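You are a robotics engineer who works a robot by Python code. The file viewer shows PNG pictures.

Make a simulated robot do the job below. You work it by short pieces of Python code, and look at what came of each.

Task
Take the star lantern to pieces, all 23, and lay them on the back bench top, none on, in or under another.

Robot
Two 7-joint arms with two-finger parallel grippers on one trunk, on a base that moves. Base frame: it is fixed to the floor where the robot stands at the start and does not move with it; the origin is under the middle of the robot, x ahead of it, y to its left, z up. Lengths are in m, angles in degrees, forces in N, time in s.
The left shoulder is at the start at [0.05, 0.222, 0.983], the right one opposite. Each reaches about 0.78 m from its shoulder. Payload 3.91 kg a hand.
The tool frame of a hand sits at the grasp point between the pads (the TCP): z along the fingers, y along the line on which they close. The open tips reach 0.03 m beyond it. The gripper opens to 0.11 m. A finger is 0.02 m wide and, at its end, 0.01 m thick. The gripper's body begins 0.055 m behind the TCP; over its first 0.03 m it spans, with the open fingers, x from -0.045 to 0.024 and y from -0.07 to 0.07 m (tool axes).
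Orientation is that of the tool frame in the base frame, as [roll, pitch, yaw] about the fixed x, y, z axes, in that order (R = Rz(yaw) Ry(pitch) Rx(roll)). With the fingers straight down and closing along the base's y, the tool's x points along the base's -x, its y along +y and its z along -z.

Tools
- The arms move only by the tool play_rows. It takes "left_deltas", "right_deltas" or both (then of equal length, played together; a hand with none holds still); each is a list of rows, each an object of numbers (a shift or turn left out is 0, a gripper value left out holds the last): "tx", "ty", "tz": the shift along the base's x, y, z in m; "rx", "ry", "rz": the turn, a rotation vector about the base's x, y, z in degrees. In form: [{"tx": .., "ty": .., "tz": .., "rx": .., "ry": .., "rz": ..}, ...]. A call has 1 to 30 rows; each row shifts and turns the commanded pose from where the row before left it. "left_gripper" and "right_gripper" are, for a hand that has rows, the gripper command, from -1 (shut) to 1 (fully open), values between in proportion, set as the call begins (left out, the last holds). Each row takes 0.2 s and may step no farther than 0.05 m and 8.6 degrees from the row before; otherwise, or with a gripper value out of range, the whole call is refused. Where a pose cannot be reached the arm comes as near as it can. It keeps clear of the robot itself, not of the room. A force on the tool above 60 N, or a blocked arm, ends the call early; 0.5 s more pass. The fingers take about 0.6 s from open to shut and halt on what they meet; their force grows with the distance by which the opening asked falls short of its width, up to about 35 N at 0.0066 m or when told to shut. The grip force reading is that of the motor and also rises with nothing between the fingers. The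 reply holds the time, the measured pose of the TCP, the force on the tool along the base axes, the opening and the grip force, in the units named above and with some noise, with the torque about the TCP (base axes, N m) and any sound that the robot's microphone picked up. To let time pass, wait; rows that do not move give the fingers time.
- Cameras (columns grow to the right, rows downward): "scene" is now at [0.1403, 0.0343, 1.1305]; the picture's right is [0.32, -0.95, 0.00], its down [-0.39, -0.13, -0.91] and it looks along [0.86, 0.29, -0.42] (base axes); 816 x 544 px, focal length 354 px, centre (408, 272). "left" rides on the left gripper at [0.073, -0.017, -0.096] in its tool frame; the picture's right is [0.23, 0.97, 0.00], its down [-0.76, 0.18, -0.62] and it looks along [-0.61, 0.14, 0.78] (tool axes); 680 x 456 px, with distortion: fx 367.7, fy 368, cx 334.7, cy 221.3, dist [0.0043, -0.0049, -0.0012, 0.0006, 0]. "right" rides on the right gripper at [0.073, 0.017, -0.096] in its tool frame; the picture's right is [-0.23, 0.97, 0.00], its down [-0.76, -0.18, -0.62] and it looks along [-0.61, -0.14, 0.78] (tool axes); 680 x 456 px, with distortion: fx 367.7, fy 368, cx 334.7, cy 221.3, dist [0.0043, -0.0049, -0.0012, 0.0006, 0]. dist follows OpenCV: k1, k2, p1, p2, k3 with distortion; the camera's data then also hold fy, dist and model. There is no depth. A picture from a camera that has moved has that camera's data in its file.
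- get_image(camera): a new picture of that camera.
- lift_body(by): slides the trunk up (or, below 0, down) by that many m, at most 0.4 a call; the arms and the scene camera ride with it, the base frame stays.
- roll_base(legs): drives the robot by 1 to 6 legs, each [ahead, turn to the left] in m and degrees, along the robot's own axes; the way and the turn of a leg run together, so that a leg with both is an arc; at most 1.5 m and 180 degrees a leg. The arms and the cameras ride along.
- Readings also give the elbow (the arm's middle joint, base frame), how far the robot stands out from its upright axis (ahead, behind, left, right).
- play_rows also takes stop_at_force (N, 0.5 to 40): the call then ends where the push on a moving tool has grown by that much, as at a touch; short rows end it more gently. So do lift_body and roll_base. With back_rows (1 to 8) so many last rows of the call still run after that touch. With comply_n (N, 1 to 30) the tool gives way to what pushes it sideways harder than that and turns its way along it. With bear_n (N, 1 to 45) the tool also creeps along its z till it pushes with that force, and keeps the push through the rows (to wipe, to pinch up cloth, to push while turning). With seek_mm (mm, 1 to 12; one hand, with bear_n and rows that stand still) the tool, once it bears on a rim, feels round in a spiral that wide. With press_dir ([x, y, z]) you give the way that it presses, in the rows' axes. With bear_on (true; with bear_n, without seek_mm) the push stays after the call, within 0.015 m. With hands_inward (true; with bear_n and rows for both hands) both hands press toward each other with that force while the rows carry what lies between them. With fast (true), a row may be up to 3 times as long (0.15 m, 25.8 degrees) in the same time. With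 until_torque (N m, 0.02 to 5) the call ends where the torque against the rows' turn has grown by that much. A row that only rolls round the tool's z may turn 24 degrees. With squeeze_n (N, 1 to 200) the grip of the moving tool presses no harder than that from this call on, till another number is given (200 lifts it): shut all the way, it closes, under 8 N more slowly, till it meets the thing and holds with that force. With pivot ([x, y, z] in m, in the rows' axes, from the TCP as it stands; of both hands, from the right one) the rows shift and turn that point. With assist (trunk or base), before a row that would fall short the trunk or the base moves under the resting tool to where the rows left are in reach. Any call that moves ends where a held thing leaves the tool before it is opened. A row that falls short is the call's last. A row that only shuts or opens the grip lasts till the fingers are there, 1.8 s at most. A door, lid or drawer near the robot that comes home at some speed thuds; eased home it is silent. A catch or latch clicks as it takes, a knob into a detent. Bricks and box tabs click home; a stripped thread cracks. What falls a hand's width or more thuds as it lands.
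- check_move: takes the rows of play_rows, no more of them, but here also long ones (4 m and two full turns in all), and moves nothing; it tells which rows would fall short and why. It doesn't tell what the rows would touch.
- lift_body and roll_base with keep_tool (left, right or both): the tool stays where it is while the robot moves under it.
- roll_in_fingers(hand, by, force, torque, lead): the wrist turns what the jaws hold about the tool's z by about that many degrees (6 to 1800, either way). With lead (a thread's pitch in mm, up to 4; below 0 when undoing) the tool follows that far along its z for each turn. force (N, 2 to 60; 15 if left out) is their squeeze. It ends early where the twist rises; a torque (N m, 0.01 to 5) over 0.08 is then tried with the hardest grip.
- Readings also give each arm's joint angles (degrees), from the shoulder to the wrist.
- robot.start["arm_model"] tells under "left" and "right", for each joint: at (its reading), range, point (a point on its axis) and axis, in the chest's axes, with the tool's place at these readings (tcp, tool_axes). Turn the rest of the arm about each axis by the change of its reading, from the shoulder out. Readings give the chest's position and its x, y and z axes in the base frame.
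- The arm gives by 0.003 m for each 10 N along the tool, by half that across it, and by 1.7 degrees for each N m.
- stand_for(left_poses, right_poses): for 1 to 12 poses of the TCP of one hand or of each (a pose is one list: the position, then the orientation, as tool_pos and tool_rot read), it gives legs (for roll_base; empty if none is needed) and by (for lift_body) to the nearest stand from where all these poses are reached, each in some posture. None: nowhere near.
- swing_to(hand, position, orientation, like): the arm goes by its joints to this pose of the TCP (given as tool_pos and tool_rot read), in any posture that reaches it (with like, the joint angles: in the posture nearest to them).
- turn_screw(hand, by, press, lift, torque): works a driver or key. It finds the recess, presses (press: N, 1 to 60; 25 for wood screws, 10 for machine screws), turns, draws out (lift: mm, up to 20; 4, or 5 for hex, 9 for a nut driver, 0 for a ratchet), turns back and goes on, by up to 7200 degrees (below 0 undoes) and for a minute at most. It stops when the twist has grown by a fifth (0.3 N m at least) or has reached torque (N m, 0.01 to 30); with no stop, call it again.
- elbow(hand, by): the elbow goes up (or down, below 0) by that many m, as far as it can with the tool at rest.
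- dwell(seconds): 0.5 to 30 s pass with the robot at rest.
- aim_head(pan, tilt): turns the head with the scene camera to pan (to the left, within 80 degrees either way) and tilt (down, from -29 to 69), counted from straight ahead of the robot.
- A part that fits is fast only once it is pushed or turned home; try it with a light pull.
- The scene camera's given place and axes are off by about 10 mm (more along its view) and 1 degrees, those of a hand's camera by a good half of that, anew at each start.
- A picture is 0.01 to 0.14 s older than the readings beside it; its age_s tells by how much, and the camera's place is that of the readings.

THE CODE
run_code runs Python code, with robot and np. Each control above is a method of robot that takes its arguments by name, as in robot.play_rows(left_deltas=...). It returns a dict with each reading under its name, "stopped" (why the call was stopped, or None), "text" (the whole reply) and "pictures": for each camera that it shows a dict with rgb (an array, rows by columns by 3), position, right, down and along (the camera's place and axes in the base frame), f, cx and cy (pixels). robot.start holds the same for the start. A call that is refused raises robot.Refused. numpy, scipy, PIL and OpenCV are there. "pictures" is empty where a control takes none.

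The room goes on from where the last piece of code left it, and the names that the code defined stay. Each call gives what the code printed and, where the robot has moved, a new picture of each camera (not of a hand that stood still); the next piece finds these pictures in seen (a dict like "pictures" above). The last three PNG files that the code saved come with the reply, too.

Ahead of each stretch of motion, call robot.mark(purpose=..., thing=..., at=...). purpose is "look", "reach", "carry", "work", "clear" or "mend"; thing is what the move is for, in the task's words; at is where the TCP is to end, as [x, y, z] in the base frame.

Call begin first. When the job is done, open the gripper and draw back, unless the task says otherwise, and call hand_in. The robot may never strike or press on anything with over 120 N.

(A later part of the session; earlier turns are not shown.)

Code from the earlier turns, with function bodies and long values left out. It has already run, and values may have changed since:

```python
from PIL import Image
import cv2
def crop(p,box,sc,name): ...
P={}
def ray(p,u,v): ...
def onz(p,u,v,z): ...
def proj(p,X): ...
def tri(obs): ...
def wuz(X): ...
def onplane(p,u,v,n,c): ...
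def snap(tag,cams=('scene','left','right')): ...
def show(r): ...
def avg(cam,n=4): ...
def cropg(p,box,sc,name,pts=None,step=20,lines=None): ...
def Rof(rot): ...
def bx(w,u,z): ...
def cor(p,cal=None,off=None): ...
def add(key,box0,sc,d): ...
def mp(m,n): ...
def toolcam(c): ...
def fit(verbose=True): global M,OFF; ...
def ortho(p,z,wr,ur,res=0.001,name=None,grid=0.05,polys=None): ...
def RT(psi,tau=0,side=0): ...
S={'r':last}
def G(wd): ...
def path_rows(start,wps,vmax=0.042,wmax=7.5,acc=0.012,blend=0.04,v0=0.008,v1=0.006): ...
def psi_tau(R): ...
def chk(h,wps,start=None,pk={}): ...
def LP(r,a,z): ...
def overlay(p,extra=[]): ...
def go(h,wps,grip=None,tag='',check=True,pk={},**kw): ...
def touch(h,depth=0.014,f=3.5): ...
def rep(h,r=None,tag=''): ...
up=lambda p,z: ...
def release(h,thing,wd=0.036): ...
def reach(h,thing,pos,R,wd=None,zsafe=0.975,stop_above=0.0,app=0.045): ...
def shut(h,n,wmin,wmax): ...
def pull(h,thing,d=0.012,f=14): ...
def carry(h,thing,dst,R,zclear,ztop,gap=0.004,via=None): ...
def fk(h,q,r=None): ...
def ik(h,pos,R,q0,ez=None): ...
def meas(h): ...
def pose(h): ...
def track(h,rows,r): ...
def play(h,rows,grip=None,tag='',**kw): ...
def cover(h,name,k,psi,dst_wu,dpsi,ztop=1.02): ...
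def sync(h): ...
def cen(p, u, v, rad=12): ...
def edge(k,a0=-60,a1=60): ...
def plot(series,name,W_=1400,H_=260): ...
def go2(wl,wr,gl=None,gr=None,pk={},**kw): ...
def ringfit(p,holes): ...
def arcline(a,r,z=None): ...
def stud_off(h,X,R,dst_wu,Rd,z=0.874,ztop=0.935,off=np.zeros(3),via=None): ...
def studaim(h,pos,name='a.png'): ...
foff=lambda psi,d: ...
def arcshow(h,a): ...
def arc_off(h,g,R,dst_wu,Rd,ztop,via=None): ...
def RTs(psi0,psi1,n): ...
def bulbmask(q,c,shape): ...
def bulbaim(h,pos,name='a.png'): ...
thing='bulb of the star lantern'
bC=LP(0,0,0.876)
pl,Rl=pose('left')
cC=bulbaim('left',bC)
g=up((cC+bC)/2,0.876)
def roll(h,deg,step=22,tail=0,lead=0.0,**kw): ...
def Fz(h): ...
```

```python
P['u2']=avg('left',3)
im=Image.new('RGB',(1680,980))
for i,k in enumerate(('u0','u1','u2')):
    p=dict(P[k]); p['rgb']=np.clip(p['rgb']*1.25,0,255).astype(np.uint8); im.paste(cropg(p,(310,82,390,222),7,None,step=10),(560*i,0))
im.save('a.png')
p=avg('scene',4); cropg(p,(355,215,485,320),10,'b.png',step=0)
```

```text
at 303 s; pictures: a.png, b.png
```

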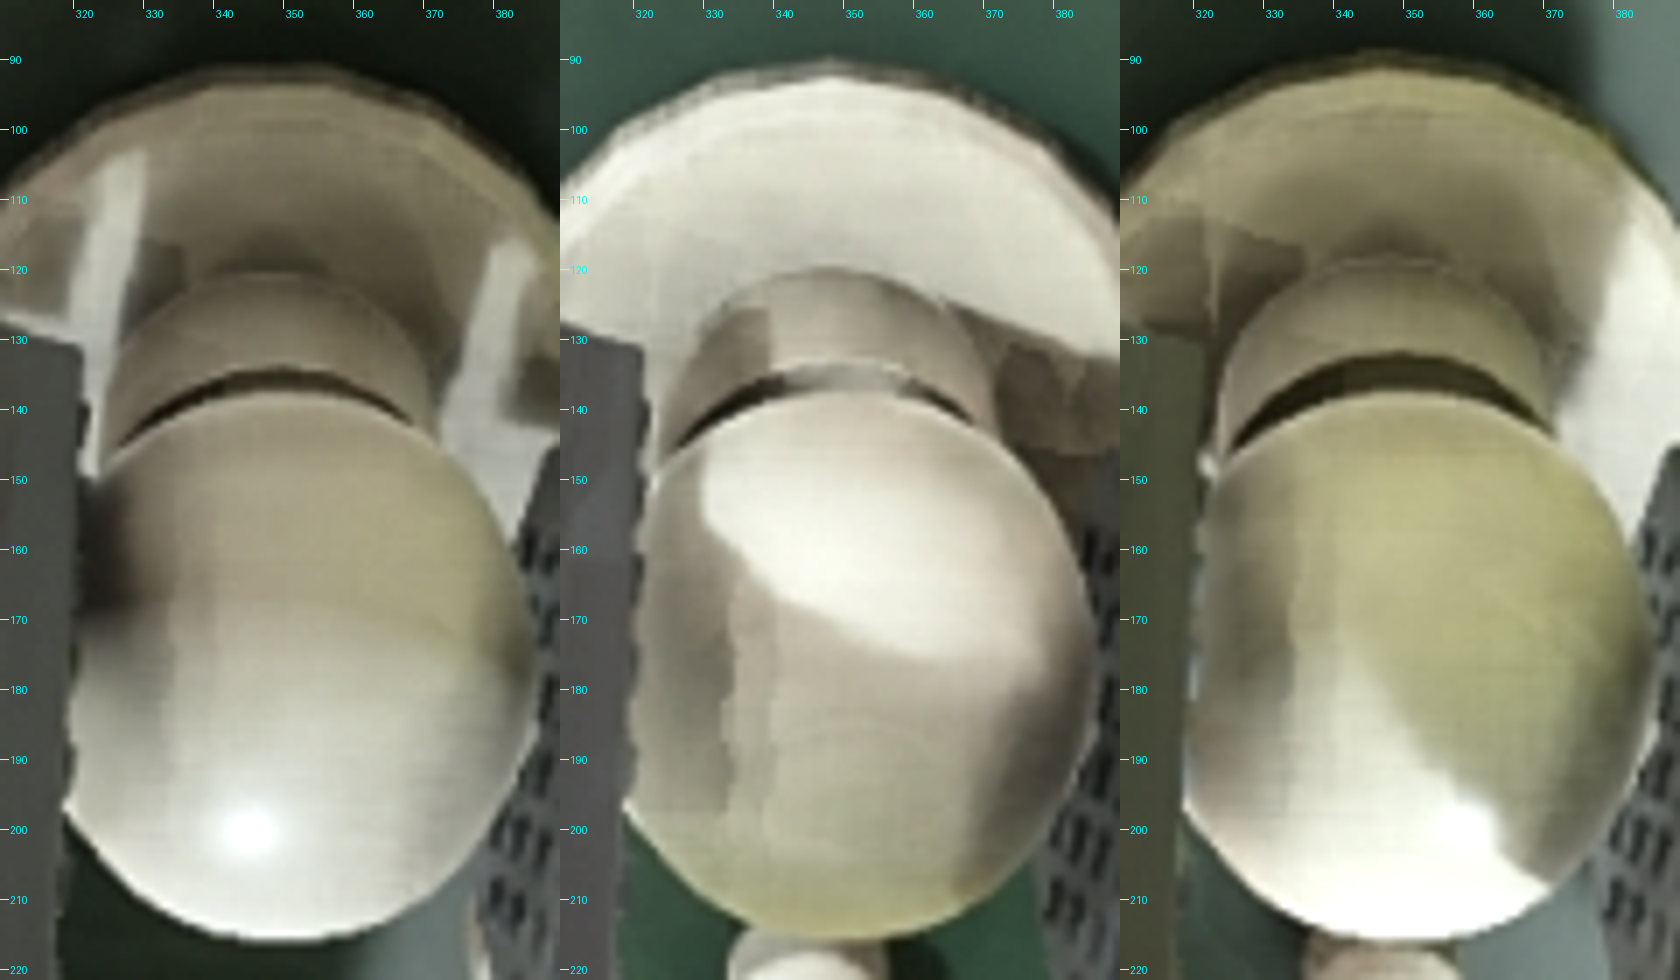

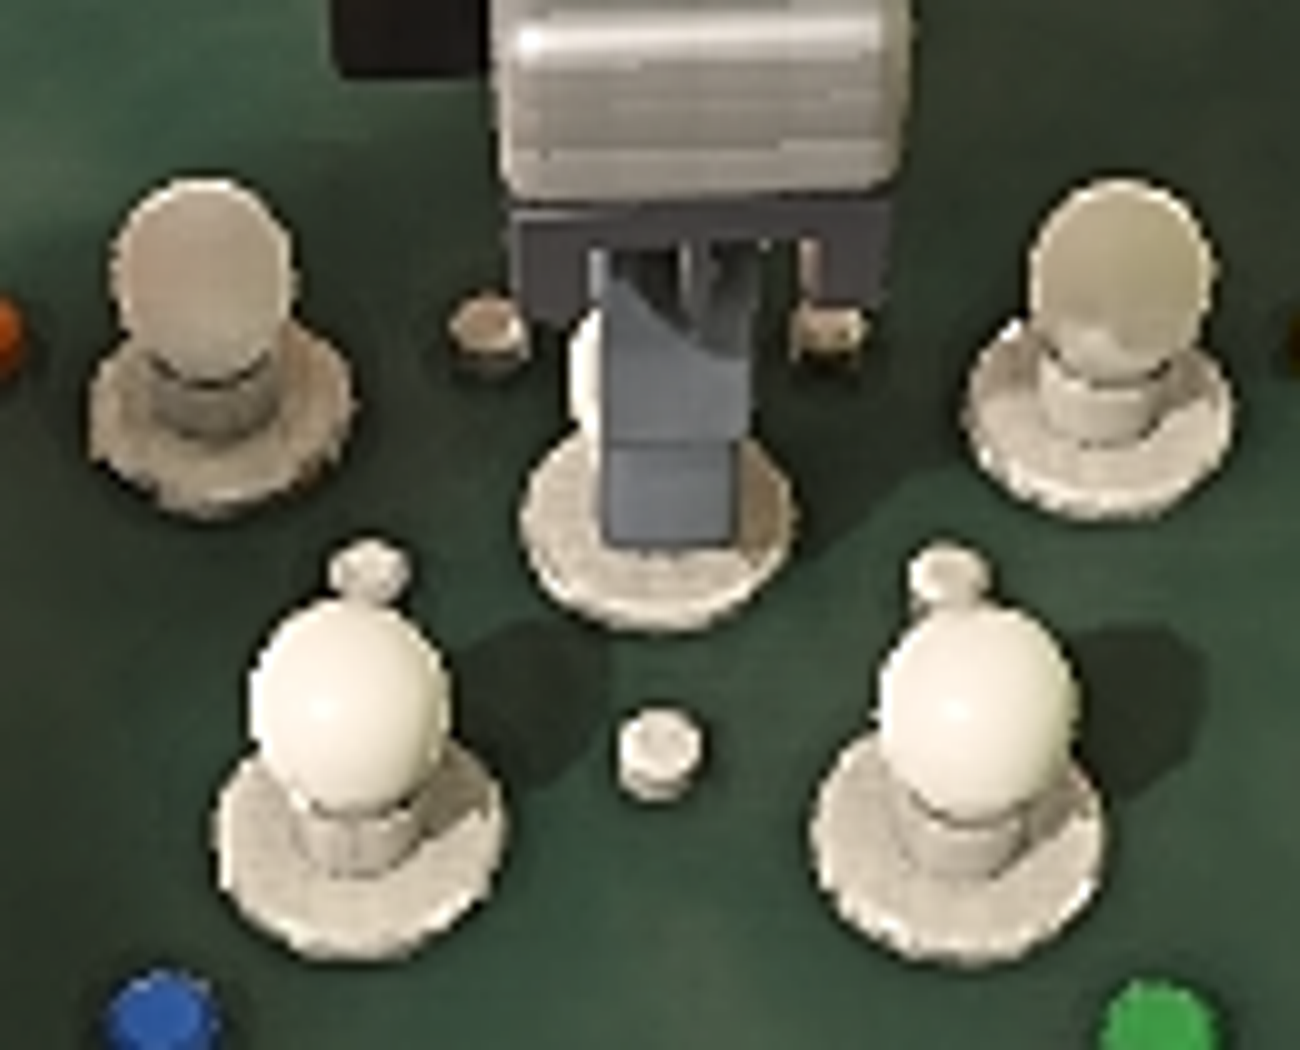

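```python
def j7(h): return S['r'][h+'_joint angles'][6]
def rewind(h,deg):
    play(h,[{}],grip=G(0.037),tag='open'); roll(h,-deg,step=23)
rewind('left',318)
shut('left',20,0.022,0.032)
r=play('left',[{'tz':0.0015},{},{}],tag='lift'); print(Fz('left'))
tot=355
for d in(110,105,105):
    if Fz('left')>-1.2: break
    roll('left',d,step=22,tail=3,lead=0.0022,fast=True); tot+=d
print(tot)
```

```text
open l t 303.6 [ 0.7838 -0.0121  0.8816] [93.0, -0.0, 0.0] F [-0.8, -0.6, 0.4] w 0.0368 gf 0.0 elb [0.62 0.22 1.  ] j567 [51.7, -106.6, 151.2]  
roll l t 306.8 [ 0.7813 -0.0123  0.8819] [135.2, -0.1, -0.2] F [-0.4, 0.6, -0.2] w 0.0368 gf 0.0 elb [0.65 0.24 1.08] j567 [79.2, -88.3, -158.0]  
    M [0.03, -0.01, 0.0] meanF None
shut l t 307.9 [ 0.7814 -0.0121  0.8818] [135.2, -0.2, -0.1] F [0.1, -0.2, -0.2] w 0.0252 gf 17.2 elb [0.65 0.24 1.08] j567 [79.2, -88.3, -158.0]  
lift l t 308.6 [ 0.7815 -0.0121  0.8818] [135.2, -0.1, -0.1] F [-0.2, -0.4, -2.1] w 0.0252 gf 17.6 elb [0.65 0.24 1.08] j567 [79.2, -88.3, -158.0]  
-2.17
roll l t 310.3 [ 0.7837 -0.0126  0.882 ] [-114.9, 0.0, -0.0] F [0.2, -0.8, -3.0] w 0.0252 gf 17.1 elb [0.65 0.24 1.07] j567 [73.8, -92.6, -49.2]  
    M [0.02, 0.03, 0.05] meanF [0.22, -0.81, -2.53]
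roll l t 312.0 [ 0.7815 -0.0123  0.8823] [-9.8, -0.1, 0.0] F [-0.2, -0.4, -2.2] w 0.0252 gf 17.1 elb [0.64 0.24 1.03] j567 [64.7, -99.2, 53.4]  
    M [-0.01, 0.0, -0.01] meanF [-0.45, -0.01, -2.25]
roll l t 313.7 [ 0.7813 -0.0125  0.8838] [95.2, 0.0, -0.1] F [-3.1, -0.3, 0.1] w 0.0252 gf 16.9 elb [0.62 0.21 1.  ] j567 [51.5, -107.1, 153.5]  
    M [-0.01, 0.0, 0.01] meanF [-2.64, -0.33, -0.36]
675
at 314 s; pictures: scene, left
```

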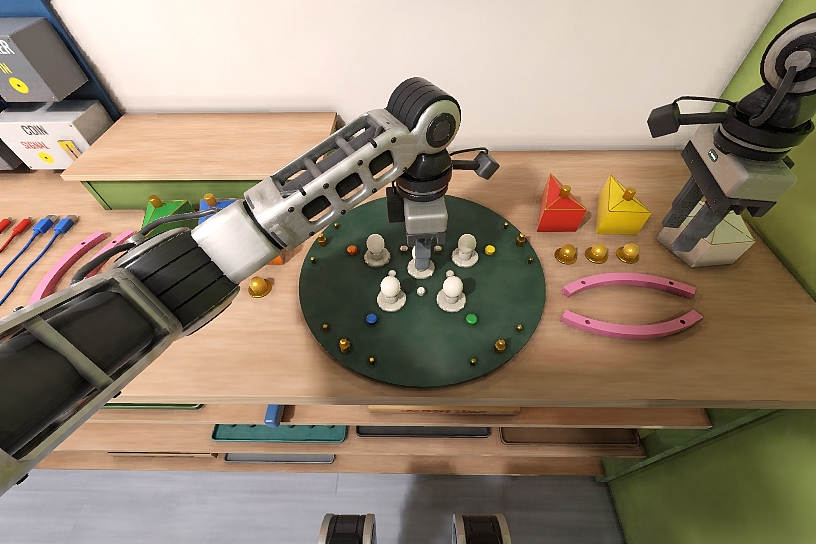

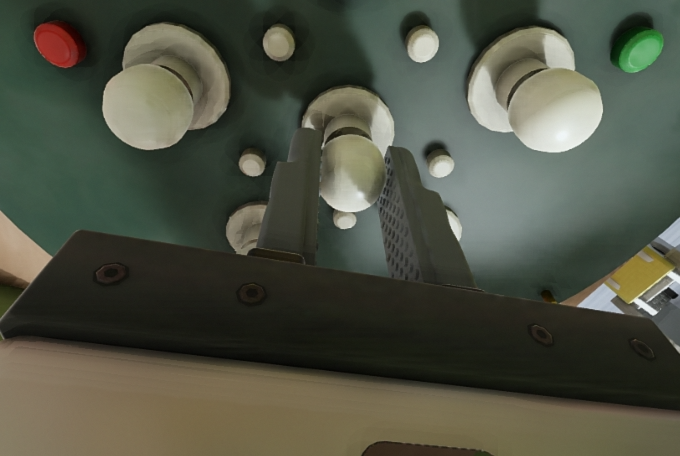

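```python
zs=meas('left')[0][2]
r=play('left',[{'tz':0.003}]*6,tag='pull',stop_at_force=4)
P['u3']=avg('left',3); p=dict(P['u3']); p['rgb']=np.clip(p['rgb']*1.25,0,255).astype(np.uint8); cropg(p,(280,50,420,230),6,'a.png',step=10)
```

```text
pull l t 314.6 [ 0.7817 -0.0123  0.8838] [95.1, -0.0, -0.1] F [0.7, -0.3, -1.0] w 0.0252 gf 17.2 elb [0.62 0.21 1.  ] j567 [51.4, -107.2, 153.4] STOP stopped in row 2 (left hand): the force on the tool changed by as much
at 315 s; pictures: scene, a.png
```

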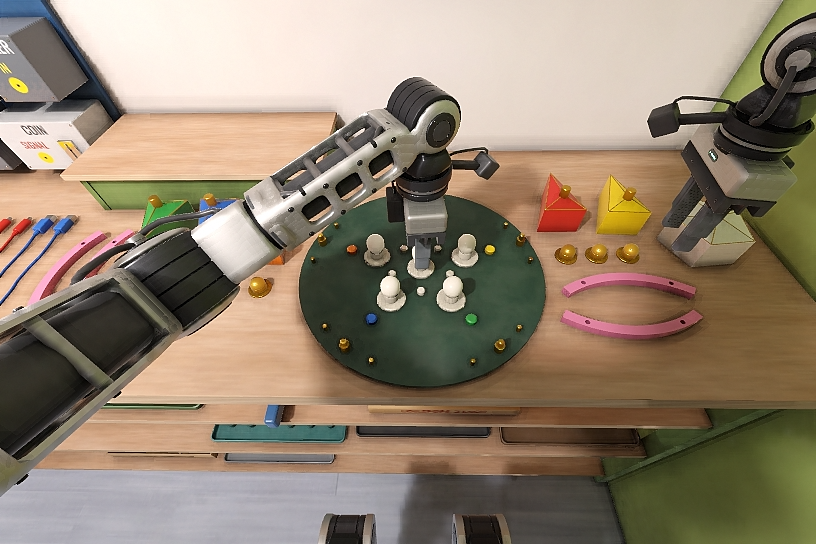

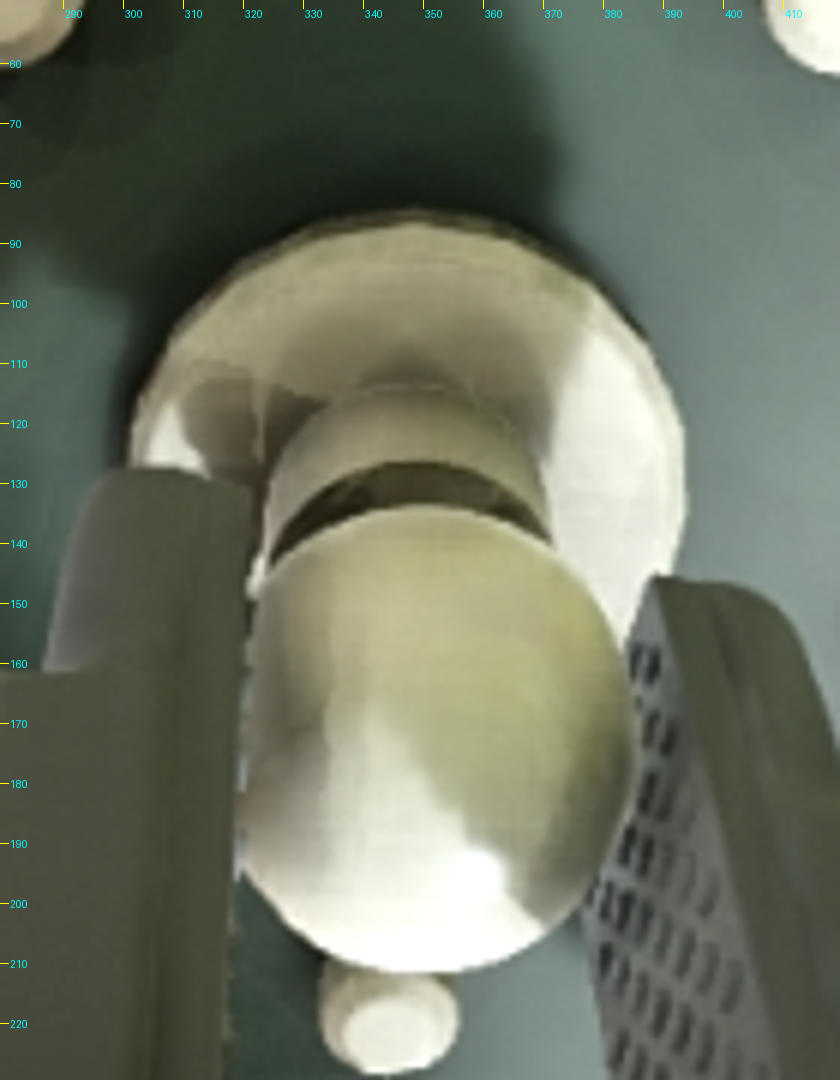

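```python
sync('left')
def rewind(h,deg,dz=0):
    play(h,[{}],grip=G(0.037),tag='open'); roll(h,-deg,step=24,lead=-dz*360/deg,fast=bool(dz))
rewind('left',320,dz=-0.003)
shut('left',20,0.022,0.032)
r=play('left',[{'tz':0.0025},{},{}],tag='lift'); print(Fz('left'))
for d in(110,105,105):
    if Fz('left')>-0.9: break
    roll('left',d,step=22,tail=3,lead=0.0025,fast=True); tot+=d
print(tot)
```

```text
open l t 315.2 [ 0.7817 -0.0125  0.8839] [95.1, 0.0, -0.2] F [-0.3, -0.1, -0.7] w 0.0371 gf 0.1 elb [0.62 0.21 1.  ] j567 [51.4, -107.1, 153.4]  
roll l t 318.5 [ 0.7816 -0.0117  0.8798] [135.1, 0.1, 0.1] F [0.9, -0.8, 1.0] w 0.0371 gf 0.0 elb [0.65 0.24 1.08] j567 [79.1, -88.2, -158.4]  
    M [-0.02, -0.02, 0.02] meanF None
shut l t 319.6 [ 0.7816 -0.0119  0.8799] [135.1, 0.1, 0.1] F [-0.2, -0.3, 1.0] w 0.0248 gf 16.7 elb [0.65 0.24 1.08] j567 [79.0, -88.2, -158.4]  
lift l t 320.3 [ 0.7816 -0.0119  0.8799] [135.1, 0.1, 0.1] F [-0.8, 0.2, -4.7] w 0.0248 gf 17.0 elb [0.65 0.24 1.09] j567 [79.1, -88.2, -158.4]  
-4.56
roll l t 322.0 [ 0.7818 -0.0128  0.8809] [-114.9, 0.0, -0.0] F [-0.6, -0.6, -6.7] w 0.0248 gf 17.2 elb [0.65 0.25 1.07] j567 [73.4, -92.3, -49.4]  
    M [-0.02, -0.01, 0.01] meanF [0.11, -0.08, -7.17]
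roll l t 323.8 [ 0.7813 -0.0128  0.8821] [-9.8, -0.2, 0.2] F [0.2, 0.7, -6.2] w 0.0248 gf 17.4 elb [0.64 0.23 1.04] j567 [64.8, -99.2, 53.4]  
    M [0.04, -0.02, -0.01] meanF [-0.29, -0.12, -6.85]
roll l t 325.5 [ 0.7813 -0.0126  0.8821] [95.3, -0.1, 0.2] F [-0.5, 0.7, -6.1] w 0.0248 gf 17.3 elb [0.62 0.22 1.  ] j567 [52.4, -106.6, 153.8]  
    M [0.02, -0.01, 0.03] meanF [-0.22, 0.11, -6.92]
995
at 326 s; pictures: scene
```

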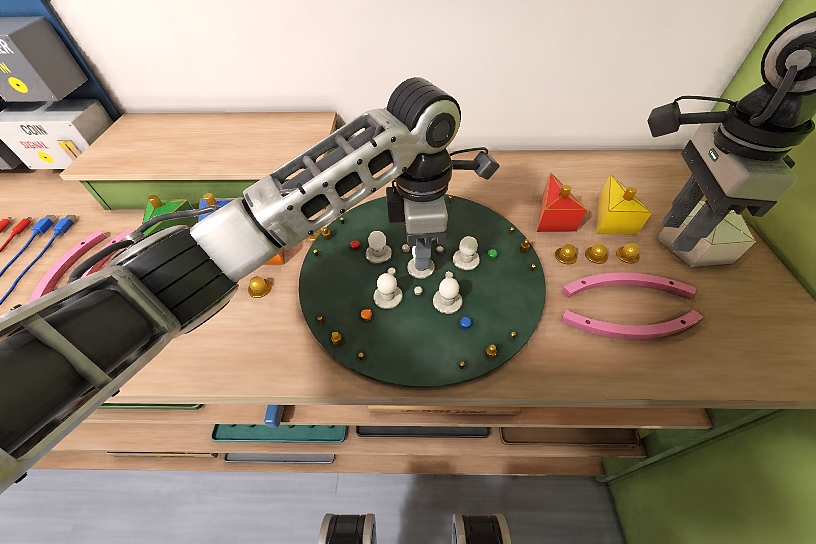

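```python
def pegs(p,show=None):
    q=cor(p); a=p['rgb']; hsv=cv2.cvtColor(a,cv2.COLOR_RGB2HSV).astype(int); H,Sx,V=hsv[...,0],hsv[...,1],hsv[...,2]
    t=np.linspace(0,2*np.pi,60); roi=np.zeros(a.shape[:2],np.uint8)
    cv2.fillPoly(roi,[proj(q,np.array([LP(0.14,np.degrees(x),0.832) for x in t])).astype(np.int32)],1)
    ms={0:((H<5)|(H>174))&(Sx>150)&(V>90),1:(H>=8)&(H<19)&(Sx>160)&(V>110),2:(H>100)&(H<120)&(Sx>140)&(V>90),3:(H>55)&(H<80)&(Sx>150)&(V>100),4:(H>22)&(H<33)&(Sx>170)&(V>130)}
    out={}
    for k,m in ms.items():
        n,l,st,ce=cv2.connectedComponentsWithStats((m&(roi>0)).astype(np.uint8))
        if n>1:
            i=1+np.argmax(st[1:,4])
            if 35<st[i,4]<200: out[k]=wuz(onz(q,*ce[i],0.830))[:2]
    return out
def boardpose(p,r=0.1165):
    o=pegs(p); ks=list(o); X=np.array([o[k] for k in ks]); Y=np.array([[np.cos(k*2*np.pi/5),np.sin(k*2*np.pi/5)] for k in ks])
    x=X-X.mean(0); y=Y-Y.mean(0); a=np.arctan2((y[:,0]*x[:,1]-y[:,1]*x[:,0]).sum(),(x*y).sum()); sc=np.sqrt((x**2).sum()/(y**2).sum())
    Rm=np.array([[np.cos(a),-np.sin(a)],[np.sin(a),np.cos(a)]]); c=X.mean(0)-sc*Rm@Y.mean(0)
    print('pegs',ks,'centre',c,'angle',round(np.degrees(a),1),'r',round(sc,4),'res',np.abs(X-c-sc*Y@Rm.T).max().round(4)); return c,a
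boardpose(P['f_scene']); boardpose(P['r_scene']); c,ang=boardpose(avg('scene',3))
P['u4']=avg('left',3); p=dict(P['u4']); p['rgb']=np.clip(p['rgb']*1.25,0,255).astype(np.uint8); cropg(p,(280,50,420,230),6,'a.png',step=10)
```

```text
pegs [1, 2, 4] centre [ 0.783  -0.0112] angle -0.3 r 0.1175 res 0.0005
pegs [1, 2, 4] centre [ 0.7829 -0.0127] angle -1.3 r 0.1181 res 0.0004
pegs [0, 1, 2] centre [ 0.7836 -0.0132] angle 66.2 r 0.1183 res 0.0005
at 326 s; pictures: a.png
```

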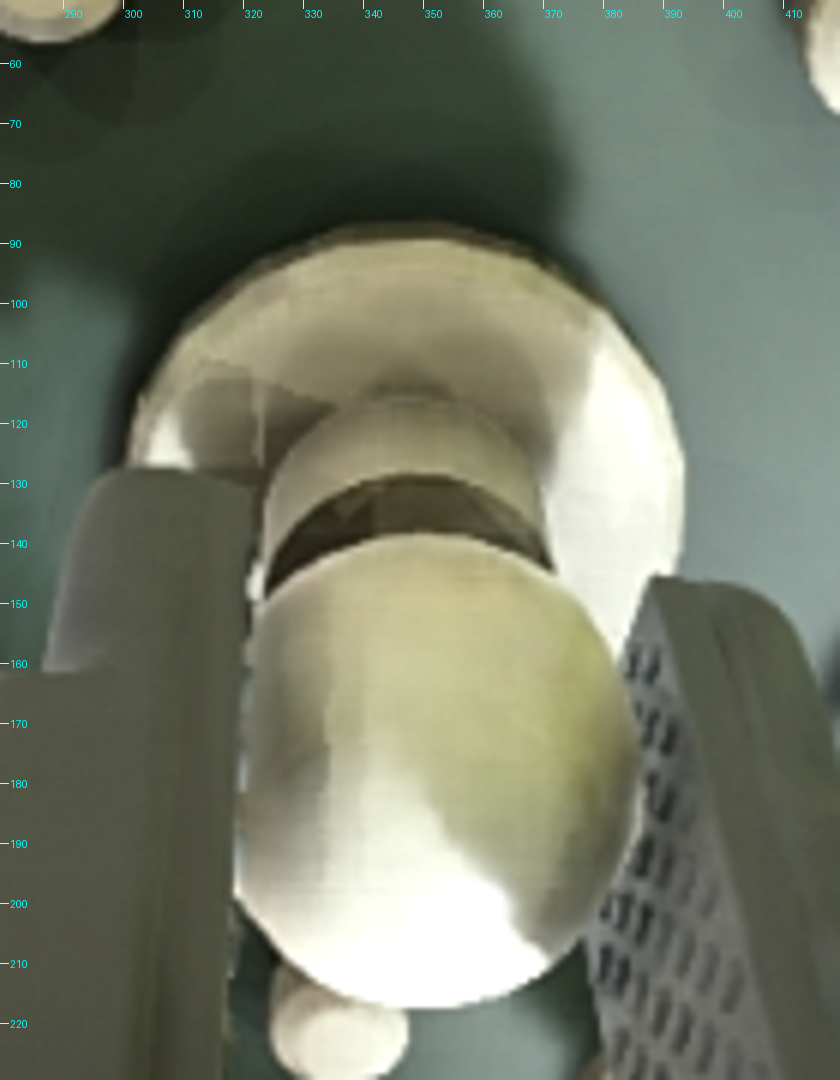

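```python
robot.mark(purpose="mend",thing="base board of the star lantern",at=list(pose('left')[0]))
play('left',[{'tz':0.0015}]+[{'rz':-2},{'rz':-4}]+[{'rz':-5}]*11+[{'rz':-3},{'rz':-2},{},{}],tag='turn back'); print(Fz('left'))
c,ang=boardpose(avg('scene',3))
```

```text
turn back l t 329.2 [ 0.7834 -0.0111  0.8841] [29.2, -0.1, 0.1] F [-0.6, 0.0, -7.2] w 0.0248 gf 17.2 elb [0.64 0.23 1.02] j567 [61.1, -101.7, 91.2]  
-7.21
pegs [1, 2, 4] centre [ 0.7855 -0.0119] angle -0.3 r 0.1181 res 0.0002
at 329 s; pictures: scene, left
```

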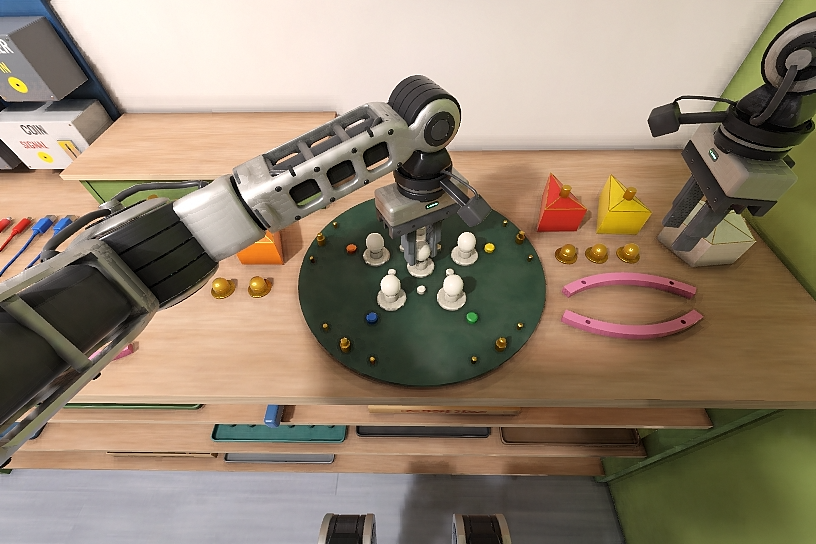

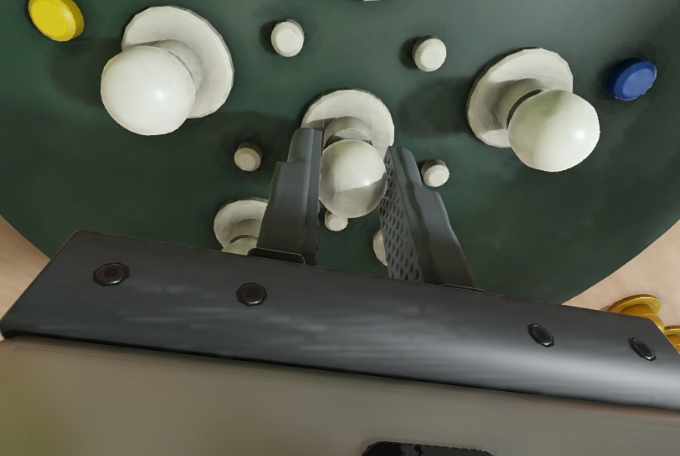

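```python
play('left',[{'tz':-0.002}]*3+[{},{}],tag='set down'); print(Fz('left'))
robot.mark(purpose="work",thing=thing,at=list(pose('left')[0]))
rewind('left',252)
shut('left',20,0.022,0.032)
r=play('left',[{'tz':0.0012},{},{}],tag='lift'); print(Fz('left'))
tot=929
for d in(85,85,75,75):
    roll('left',d,step=22,tail=3,lead=0.0019,fast=True); tot+=d
    if Fz('left')>-0.7 or Fz('left')<-4.5: break
print(tot)
```

```text
set down l t 330.3 [ 0.782  -0.0128  0.8823] [29.3, -0.1, -0.0] F [-0.7, 0.0, 2.9] w 0.0248 gf 17.3 elb [0.63 0.23 1.02] j567 [60.9, -101.5, 91.2]  
3.11
open l t 330.9 [ 0.7833 -0.012   0.8801] [29.2, -0.1, -0.0] F [0.2, -0.1, -0.8] w 0.0372 gf 0.1 elb [0.63 0.23 1.02] j567 [60.8, -101.3, 91.2]  
roll l t 333.6 [ 0.7828 -0.0121  0.8802] [137.0, 0.1, -0.3] F [0.3, 0.3, -0.9] w 0.0372 gf 0.0 elb [0.65 0.24 1.08] j567 [78.2, -88.9, -156.4]  
    M [0.0, -0.02, 0.03] meanF None
shut l t 334.7 [ 0.783  -0.0119  0.8803] [137.0, 0.1, -0.2] F [0.4, -1.3, 0.5] w 0.0253 gf 20.7 elb [0.65 0.24 1.08] j567 [78.2, -88.9, -156.5]  
lift l t 335.4 [ 0.783  -0.0119  0.8803] [137.0, 0.1, -0.2] F [-0.2, -0.4, -2.9] w 0.0253 gf 20.6 elb [0.65 0.24 1.08] j567 [78.2, -88.9, -156.4]  
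-2.57
roll l t 336.9 [ 0.7821 -0.0125  0.8806] [-137.6, 0.0, -0.2] F [-0.7, -0.5, -2.2] w 0.0253 gf 20.9 elb [0.65 0.25 1.07] j567 [74.8, -91.5, -71.8]  
    M [0.02, 0.02, -0.03] meanF [-0.35, -1.24, -2.67]
roll l t 338.4 [ 0.7823 -0.0121  0.8809] [-52.7, 0.1, 0.2] F [1.4, -1.4, -0.4] w 0.0253 gf 21.5 elb [0.64 0.24 1.05] j567 [69.0, -96.1, 12.0]  
    M [0.01, -0.02, 0.0] meanF [-0.03, -0.16, 0.11]
1099
at 338 s; pictures: scene, left
```

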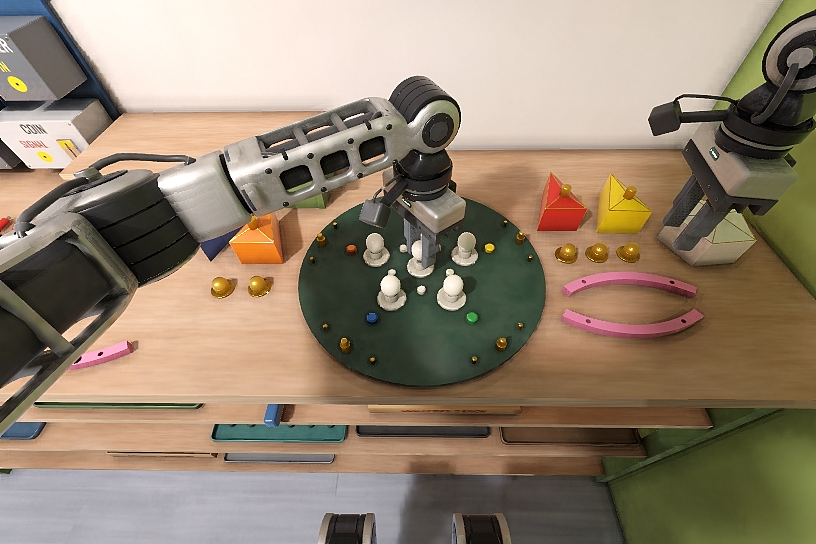

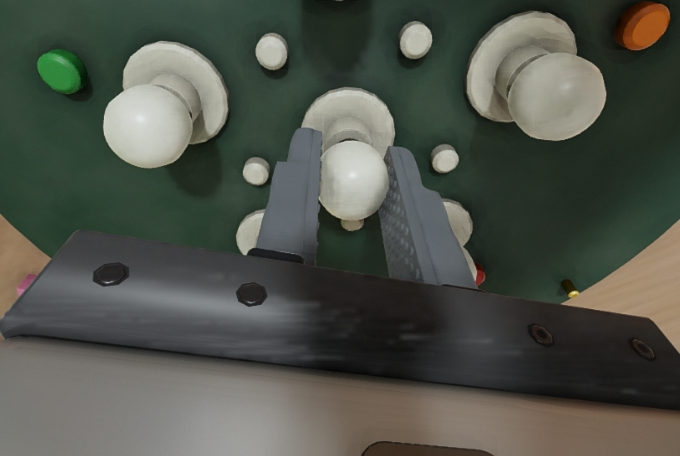

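```python
zs=meas('left')[0][2]
r=play('left',[{'tz':0.003}]*4,tag='pull',stop_at_force=4)
if not r['stopped']:
    p0,Rp=pose('left'); dst=bx(0.735,0.40,0.865)
    robot.mark(purpose="carry",thing=thing,at=list(dst))
    go('left',[(up(p0,0.91),Rp,0.025),(up(p0,0.955),Rp),(bx(0.72,0.22,0.955),RT(20))],tag='carry',pk=dict(blend=0.03))
    P['u5']=avg('left',4); p=dict(P['u5']); cropg(p,(290,90,410,230),7,'a.png',step=10)
    p=avg('scene',6); u,v=proj(cor(p),pose('left')[0]-[0,0,0.03])[0].astype(int)
    im=Image.new('RGB',(1600,800)); im.paste(cropg(p,(u-32,v-32,u+32,v+32),12.5,None,step=10),(0,0)); im.paste(cropg(p,(390,235,454,299),12.5,None,step=10),(800,0)); im.save('b.png')
```

```text
pull l t 339.6 [ 0.7813 -0.0132  0.8944] [-52.7, 0.1, 0.2] F [0.7, 0.1, -0.1] w 0.0253 gf 20.7 elb [0.64 0.24 1.06] j567 [70.2, -96.6, 12.4]  
carry l t 342.8 [0.7203 0.2207 0.9553] [19.9, -0.1, 0.2] F [-0.8, -0.2, 0.6] w 0.0253 gf 20.1 elb [0.55 0.45 1.09] j567 [84.0, -100.8, 76.9]
at 343 s; pictures: scene, left, a.png, b.png
```

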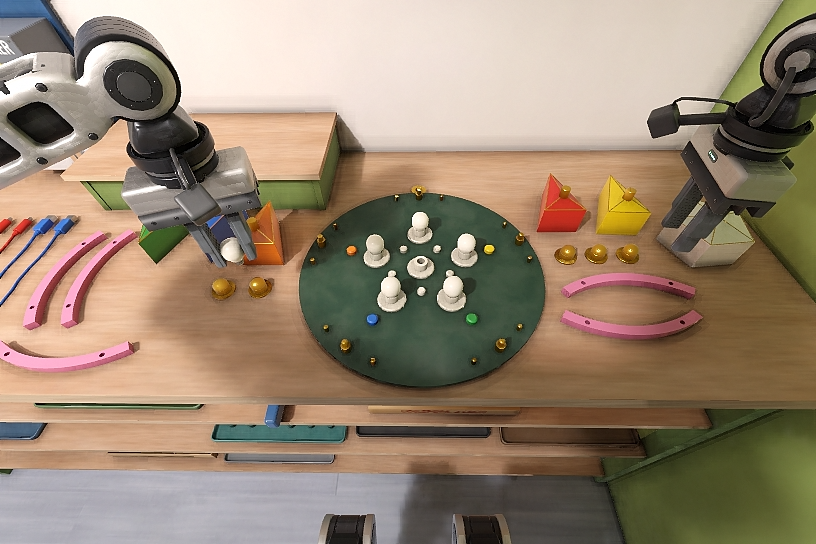

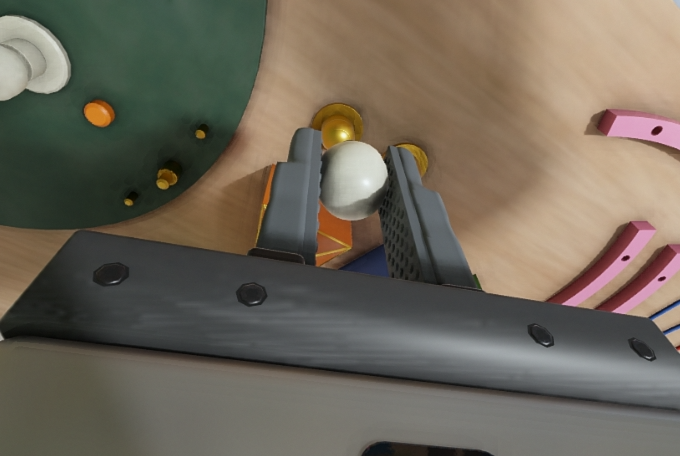

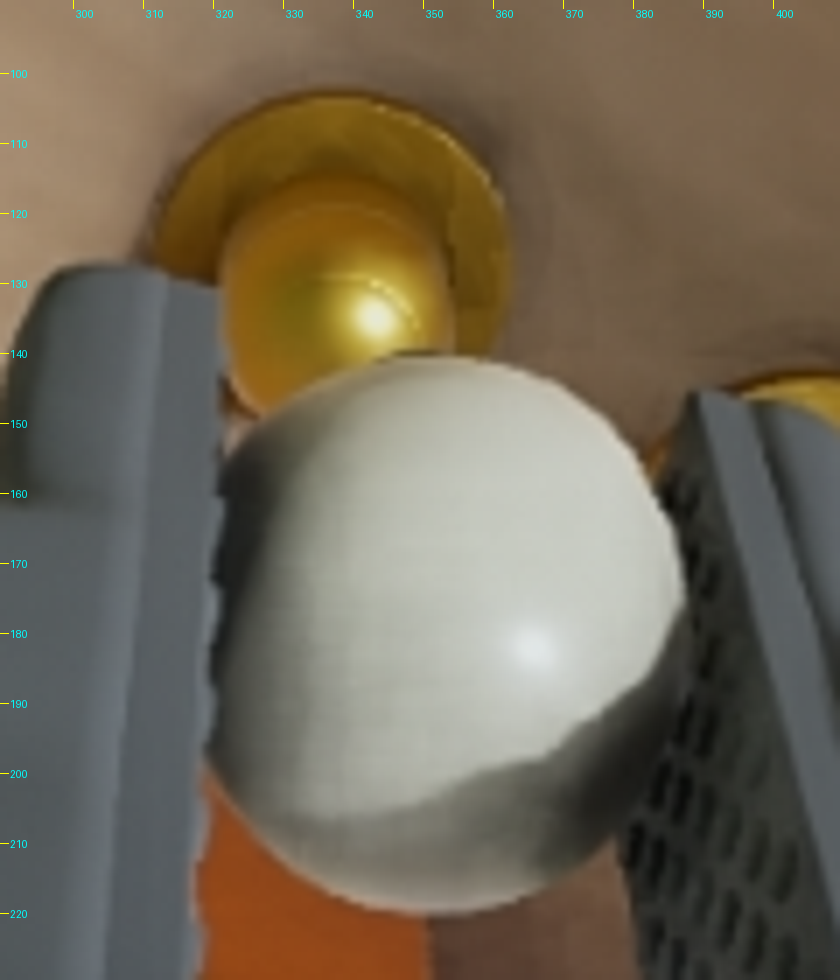

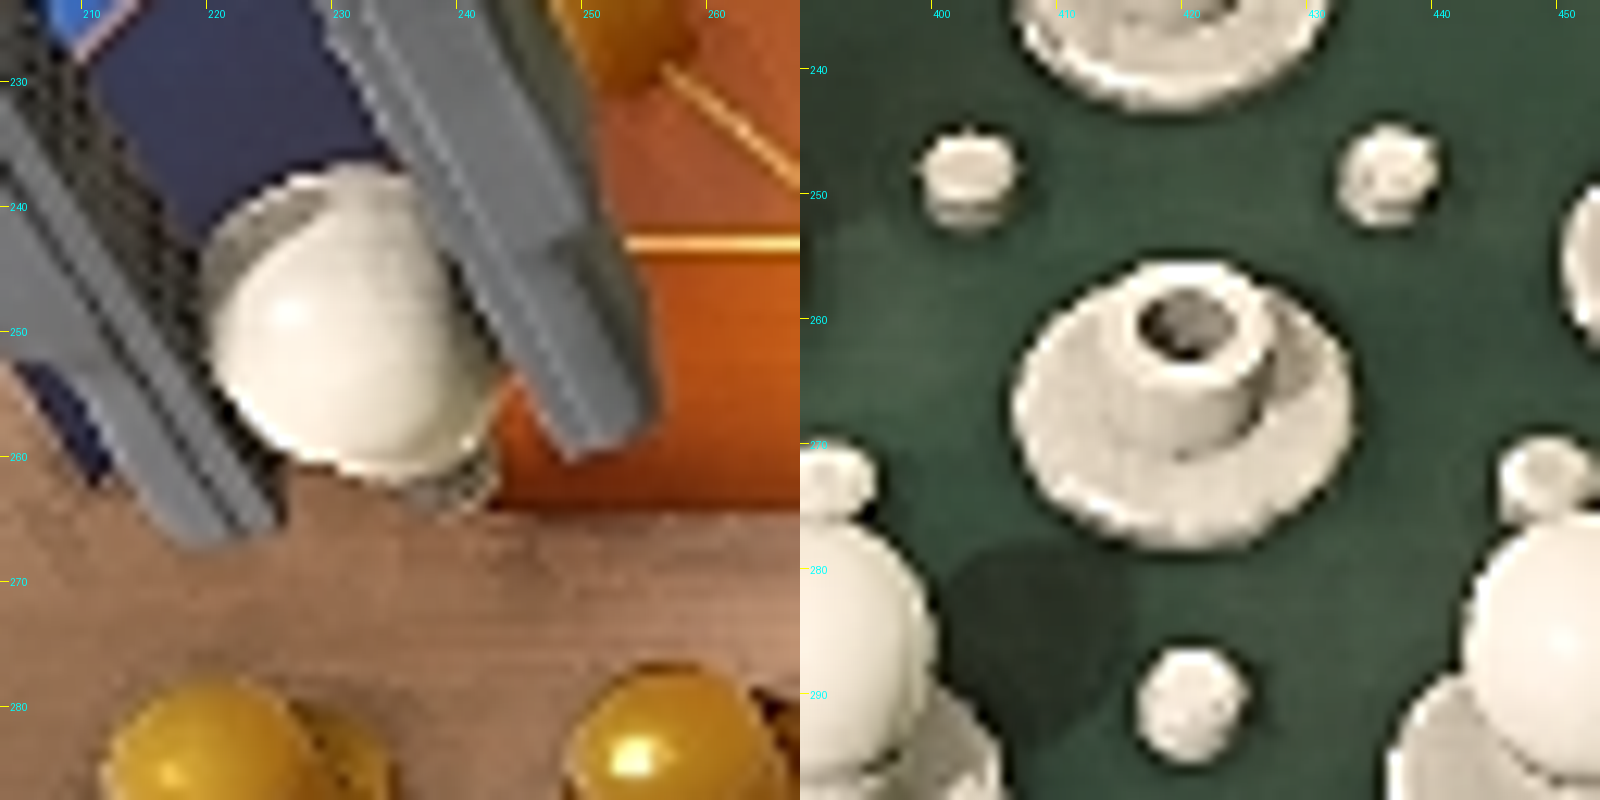

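```python
tc=cor(toolcam('left')); o,d=ray(tc,351.5,180); Xg=o+d*(0-o[0])/d[0]; print('globe in tool',Xg)
def lay(h,wu,psi,via,dg=0.017,ztop=0.94):
    R=RT(psi,45); t=bx(*wu,0.818+0.028)-dg*R[:,2]
    robot.mark(purpose="carry",thing=thing,at=list(t-[0,0,0.007]))
    go(h,via+[(up(t,ztop-0.02),R),(t+[0,0,0.02],R),(t,R,0.018)],tag='carry',pk=dict(blend=0.03))
    touch(h,0.016,2.5)
lay('left',(0.745,0.445),10,[],ztop=0.95)
P['v0']=avg('left',3); cropg(P['v0'],(250,60,450,260),5,'a.png',step=10)
```

```text
globe in tool [0.     0.     0.0149]
carry l t 345.5 [0.7318 0.4431 0.8567] [10.1, 45.1, 0.2] F [0.1, -0.2, 0.3] w 0.0253 gf 21.1 elb [0.37 0.52 1.13] j567 [25.0, -34.8, 74.4]  
touch l t 347.2 [0.7322 0.4431 0.8502] [10.1, 45.1, 0.2] F [0.2, -0.4, 0.4] w 0.0253 gf 20.8 elb [0.37 0.52 1.13] j567 [23.1, -34.3, 76.0] STOP stopped in row 6 (left hand): the force on the tool changed by as much
at 347 s; pictures: scene, left, a.png
```

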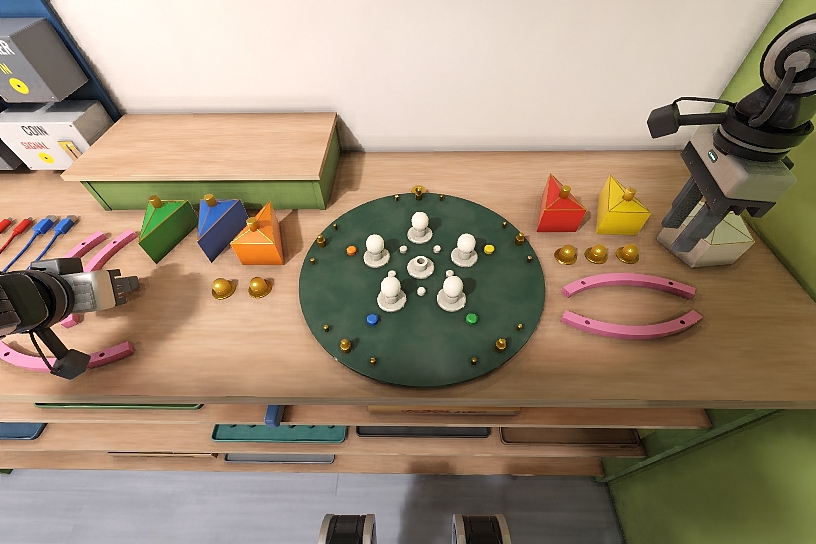

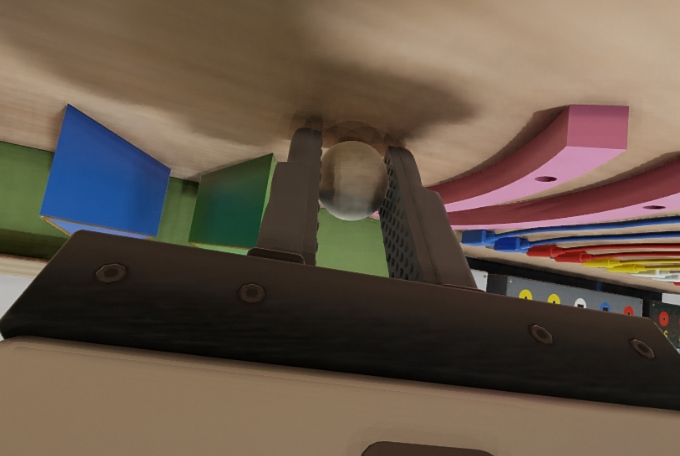

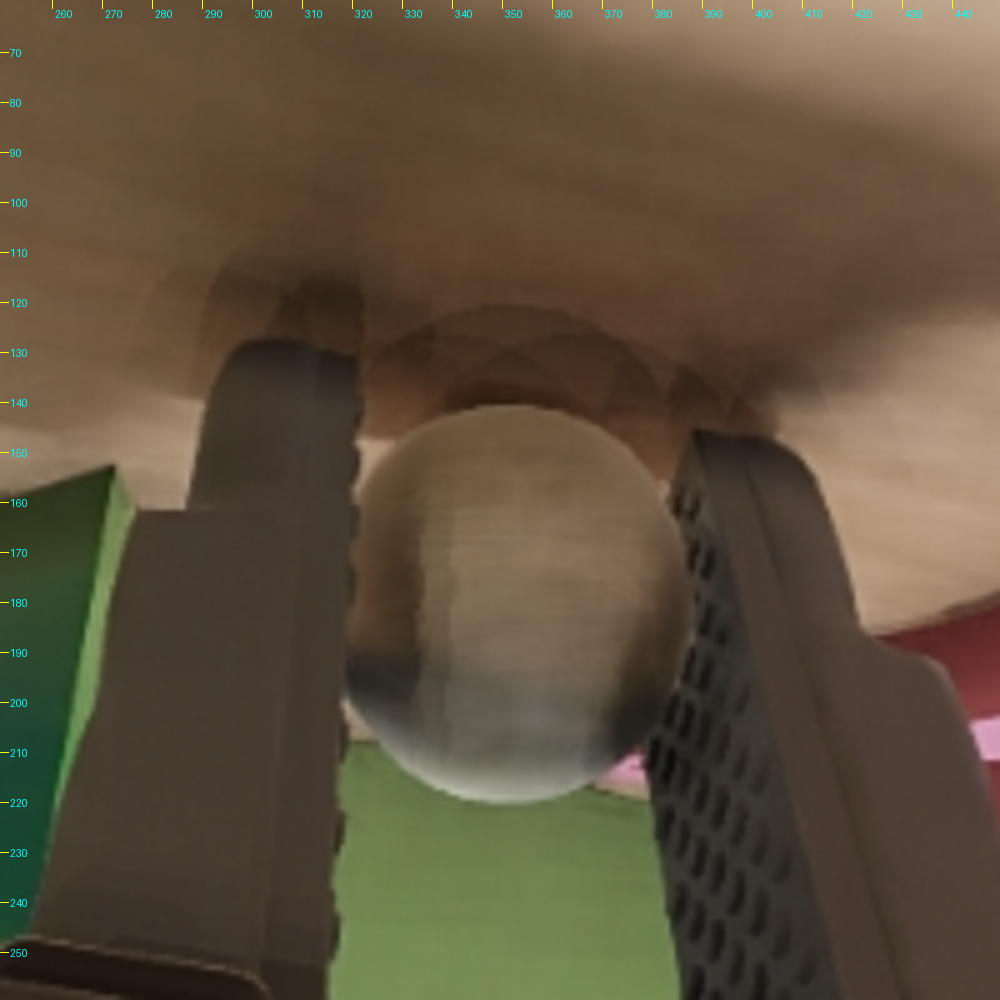

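```python
p0,_=pose('left'); robot.mark(purpose="clear",thing=thing,at=list(p0+[0,0,0.06]))
play('left',[{},{},{},{}],grip=G(0.031),tag='open')
P['v1']=avg('left',3); cropg(P['v1'],(250,60,450,260),5,'a.png',step=10)
```

```text
open l t 348.4 [0.7321 0.4431 0.8502] [10.1, 45.1, 0.2] F [0.8, 0.1, 0.2] w 0.031 gf 0.0 elb [0.37 0.52 1.13] j567 [23.1, -34.3, 76.0]
at 348 s; pictures: scene, left, a.png
```

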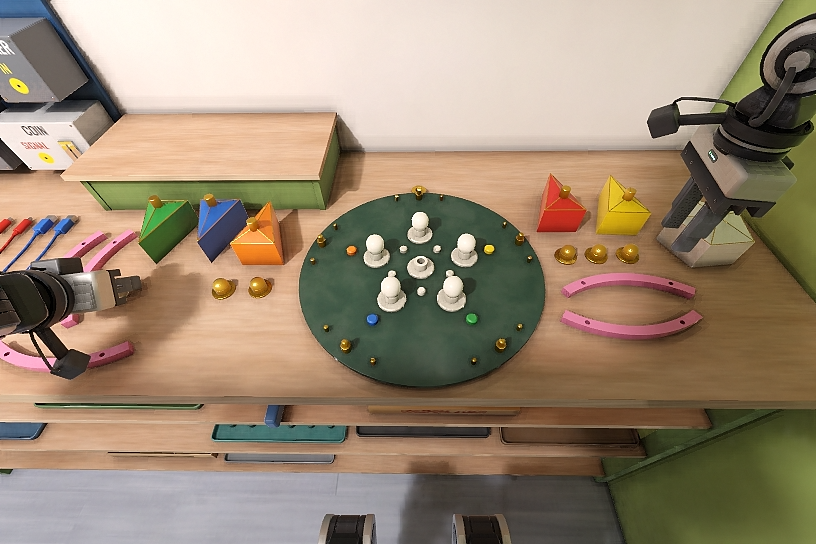

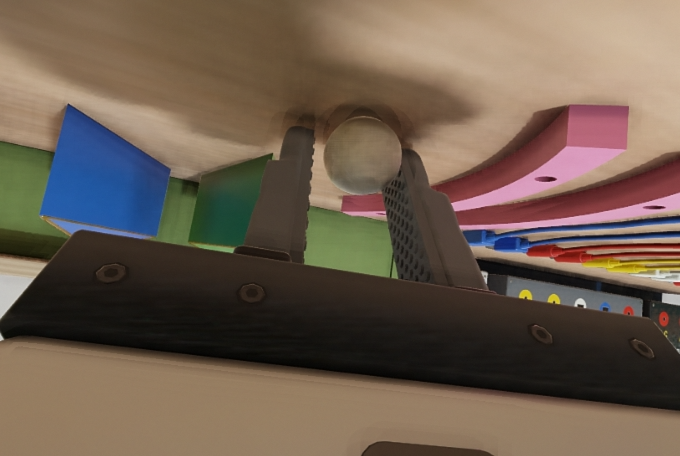

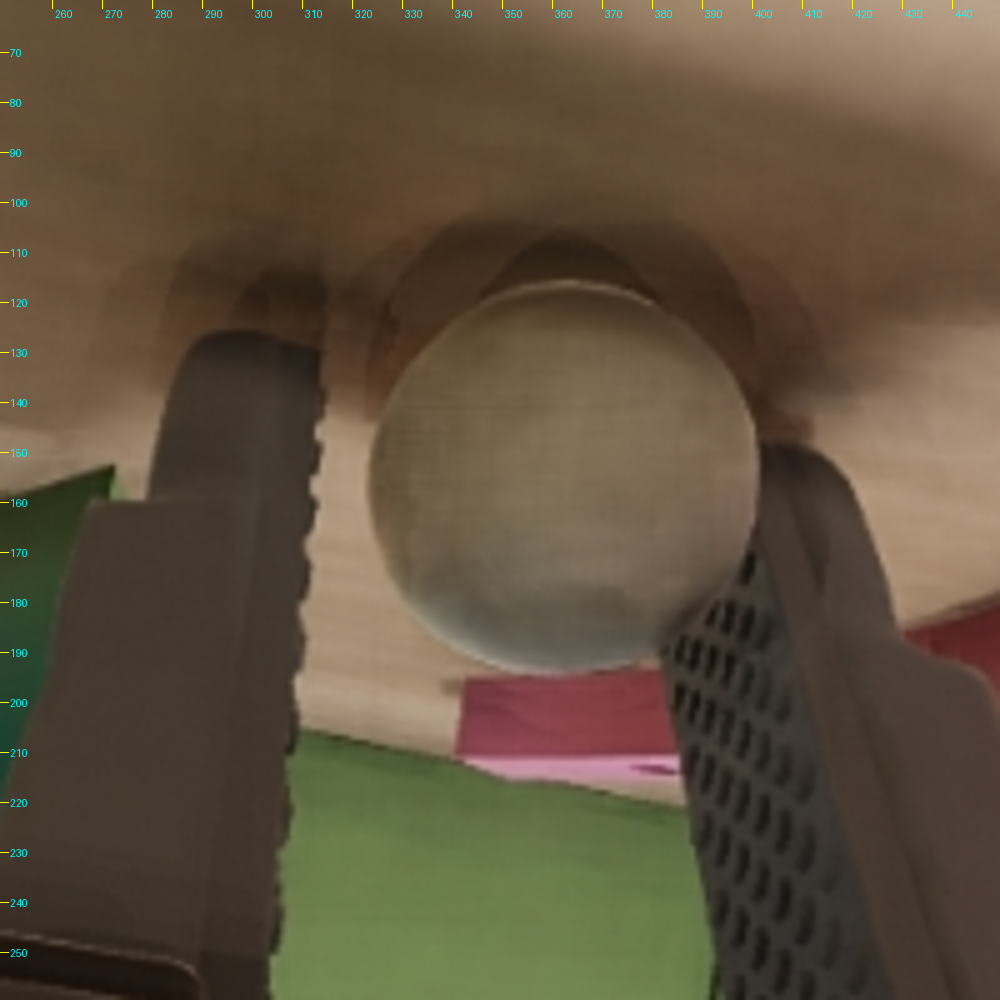

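```python
def upd():
    c,a=boardpose(avg('scene',3)); M['cw'],M['cu'],M['ph']=c[0],c[1],a
upd()
def to_bulb(k,psi0,first=None):
    h='left'; b=LP(0.074,72*k,0.876); pl,Rl=pose(h); ps=psi_tau(Rl)[0]
    robot.mark(purpose="reach",thing=thing,at=list(b))
    mid=(pl+b)/2
    wp=[(pl+[0,0,0.015],Rl,0.012),(up(pl,0.915),Rl),(up(0.7*pl+0.3*b,0.945),RT(ps-55,15)),(up(0.3*pl+0.7*b,0.945),RT((ps-55+psi0)/2-10,0)),(up(b,0.94),RT(psi0)),(up(b,0.912),RT(psi0))]
    rows=path_rows(pose(h),wp,blend=0.03,wmax=8.5)
    t=robot.check_move(left_deltas=rows[:30])['text']; assert 'every row is in reach' in t,t
    print(len(rows))
    return b,rows
b,rows=to_bulb(2,-228)
print(len(rows), wuz(b))
```

```text
pegs [1, 2, 4] centre [ 0.7827 -0.0122] angle 0.2 r 0.1174 res 0.0003
34
34 [0.7227 0.0311 0.876 ]
at 348 s; pictures: scene
```

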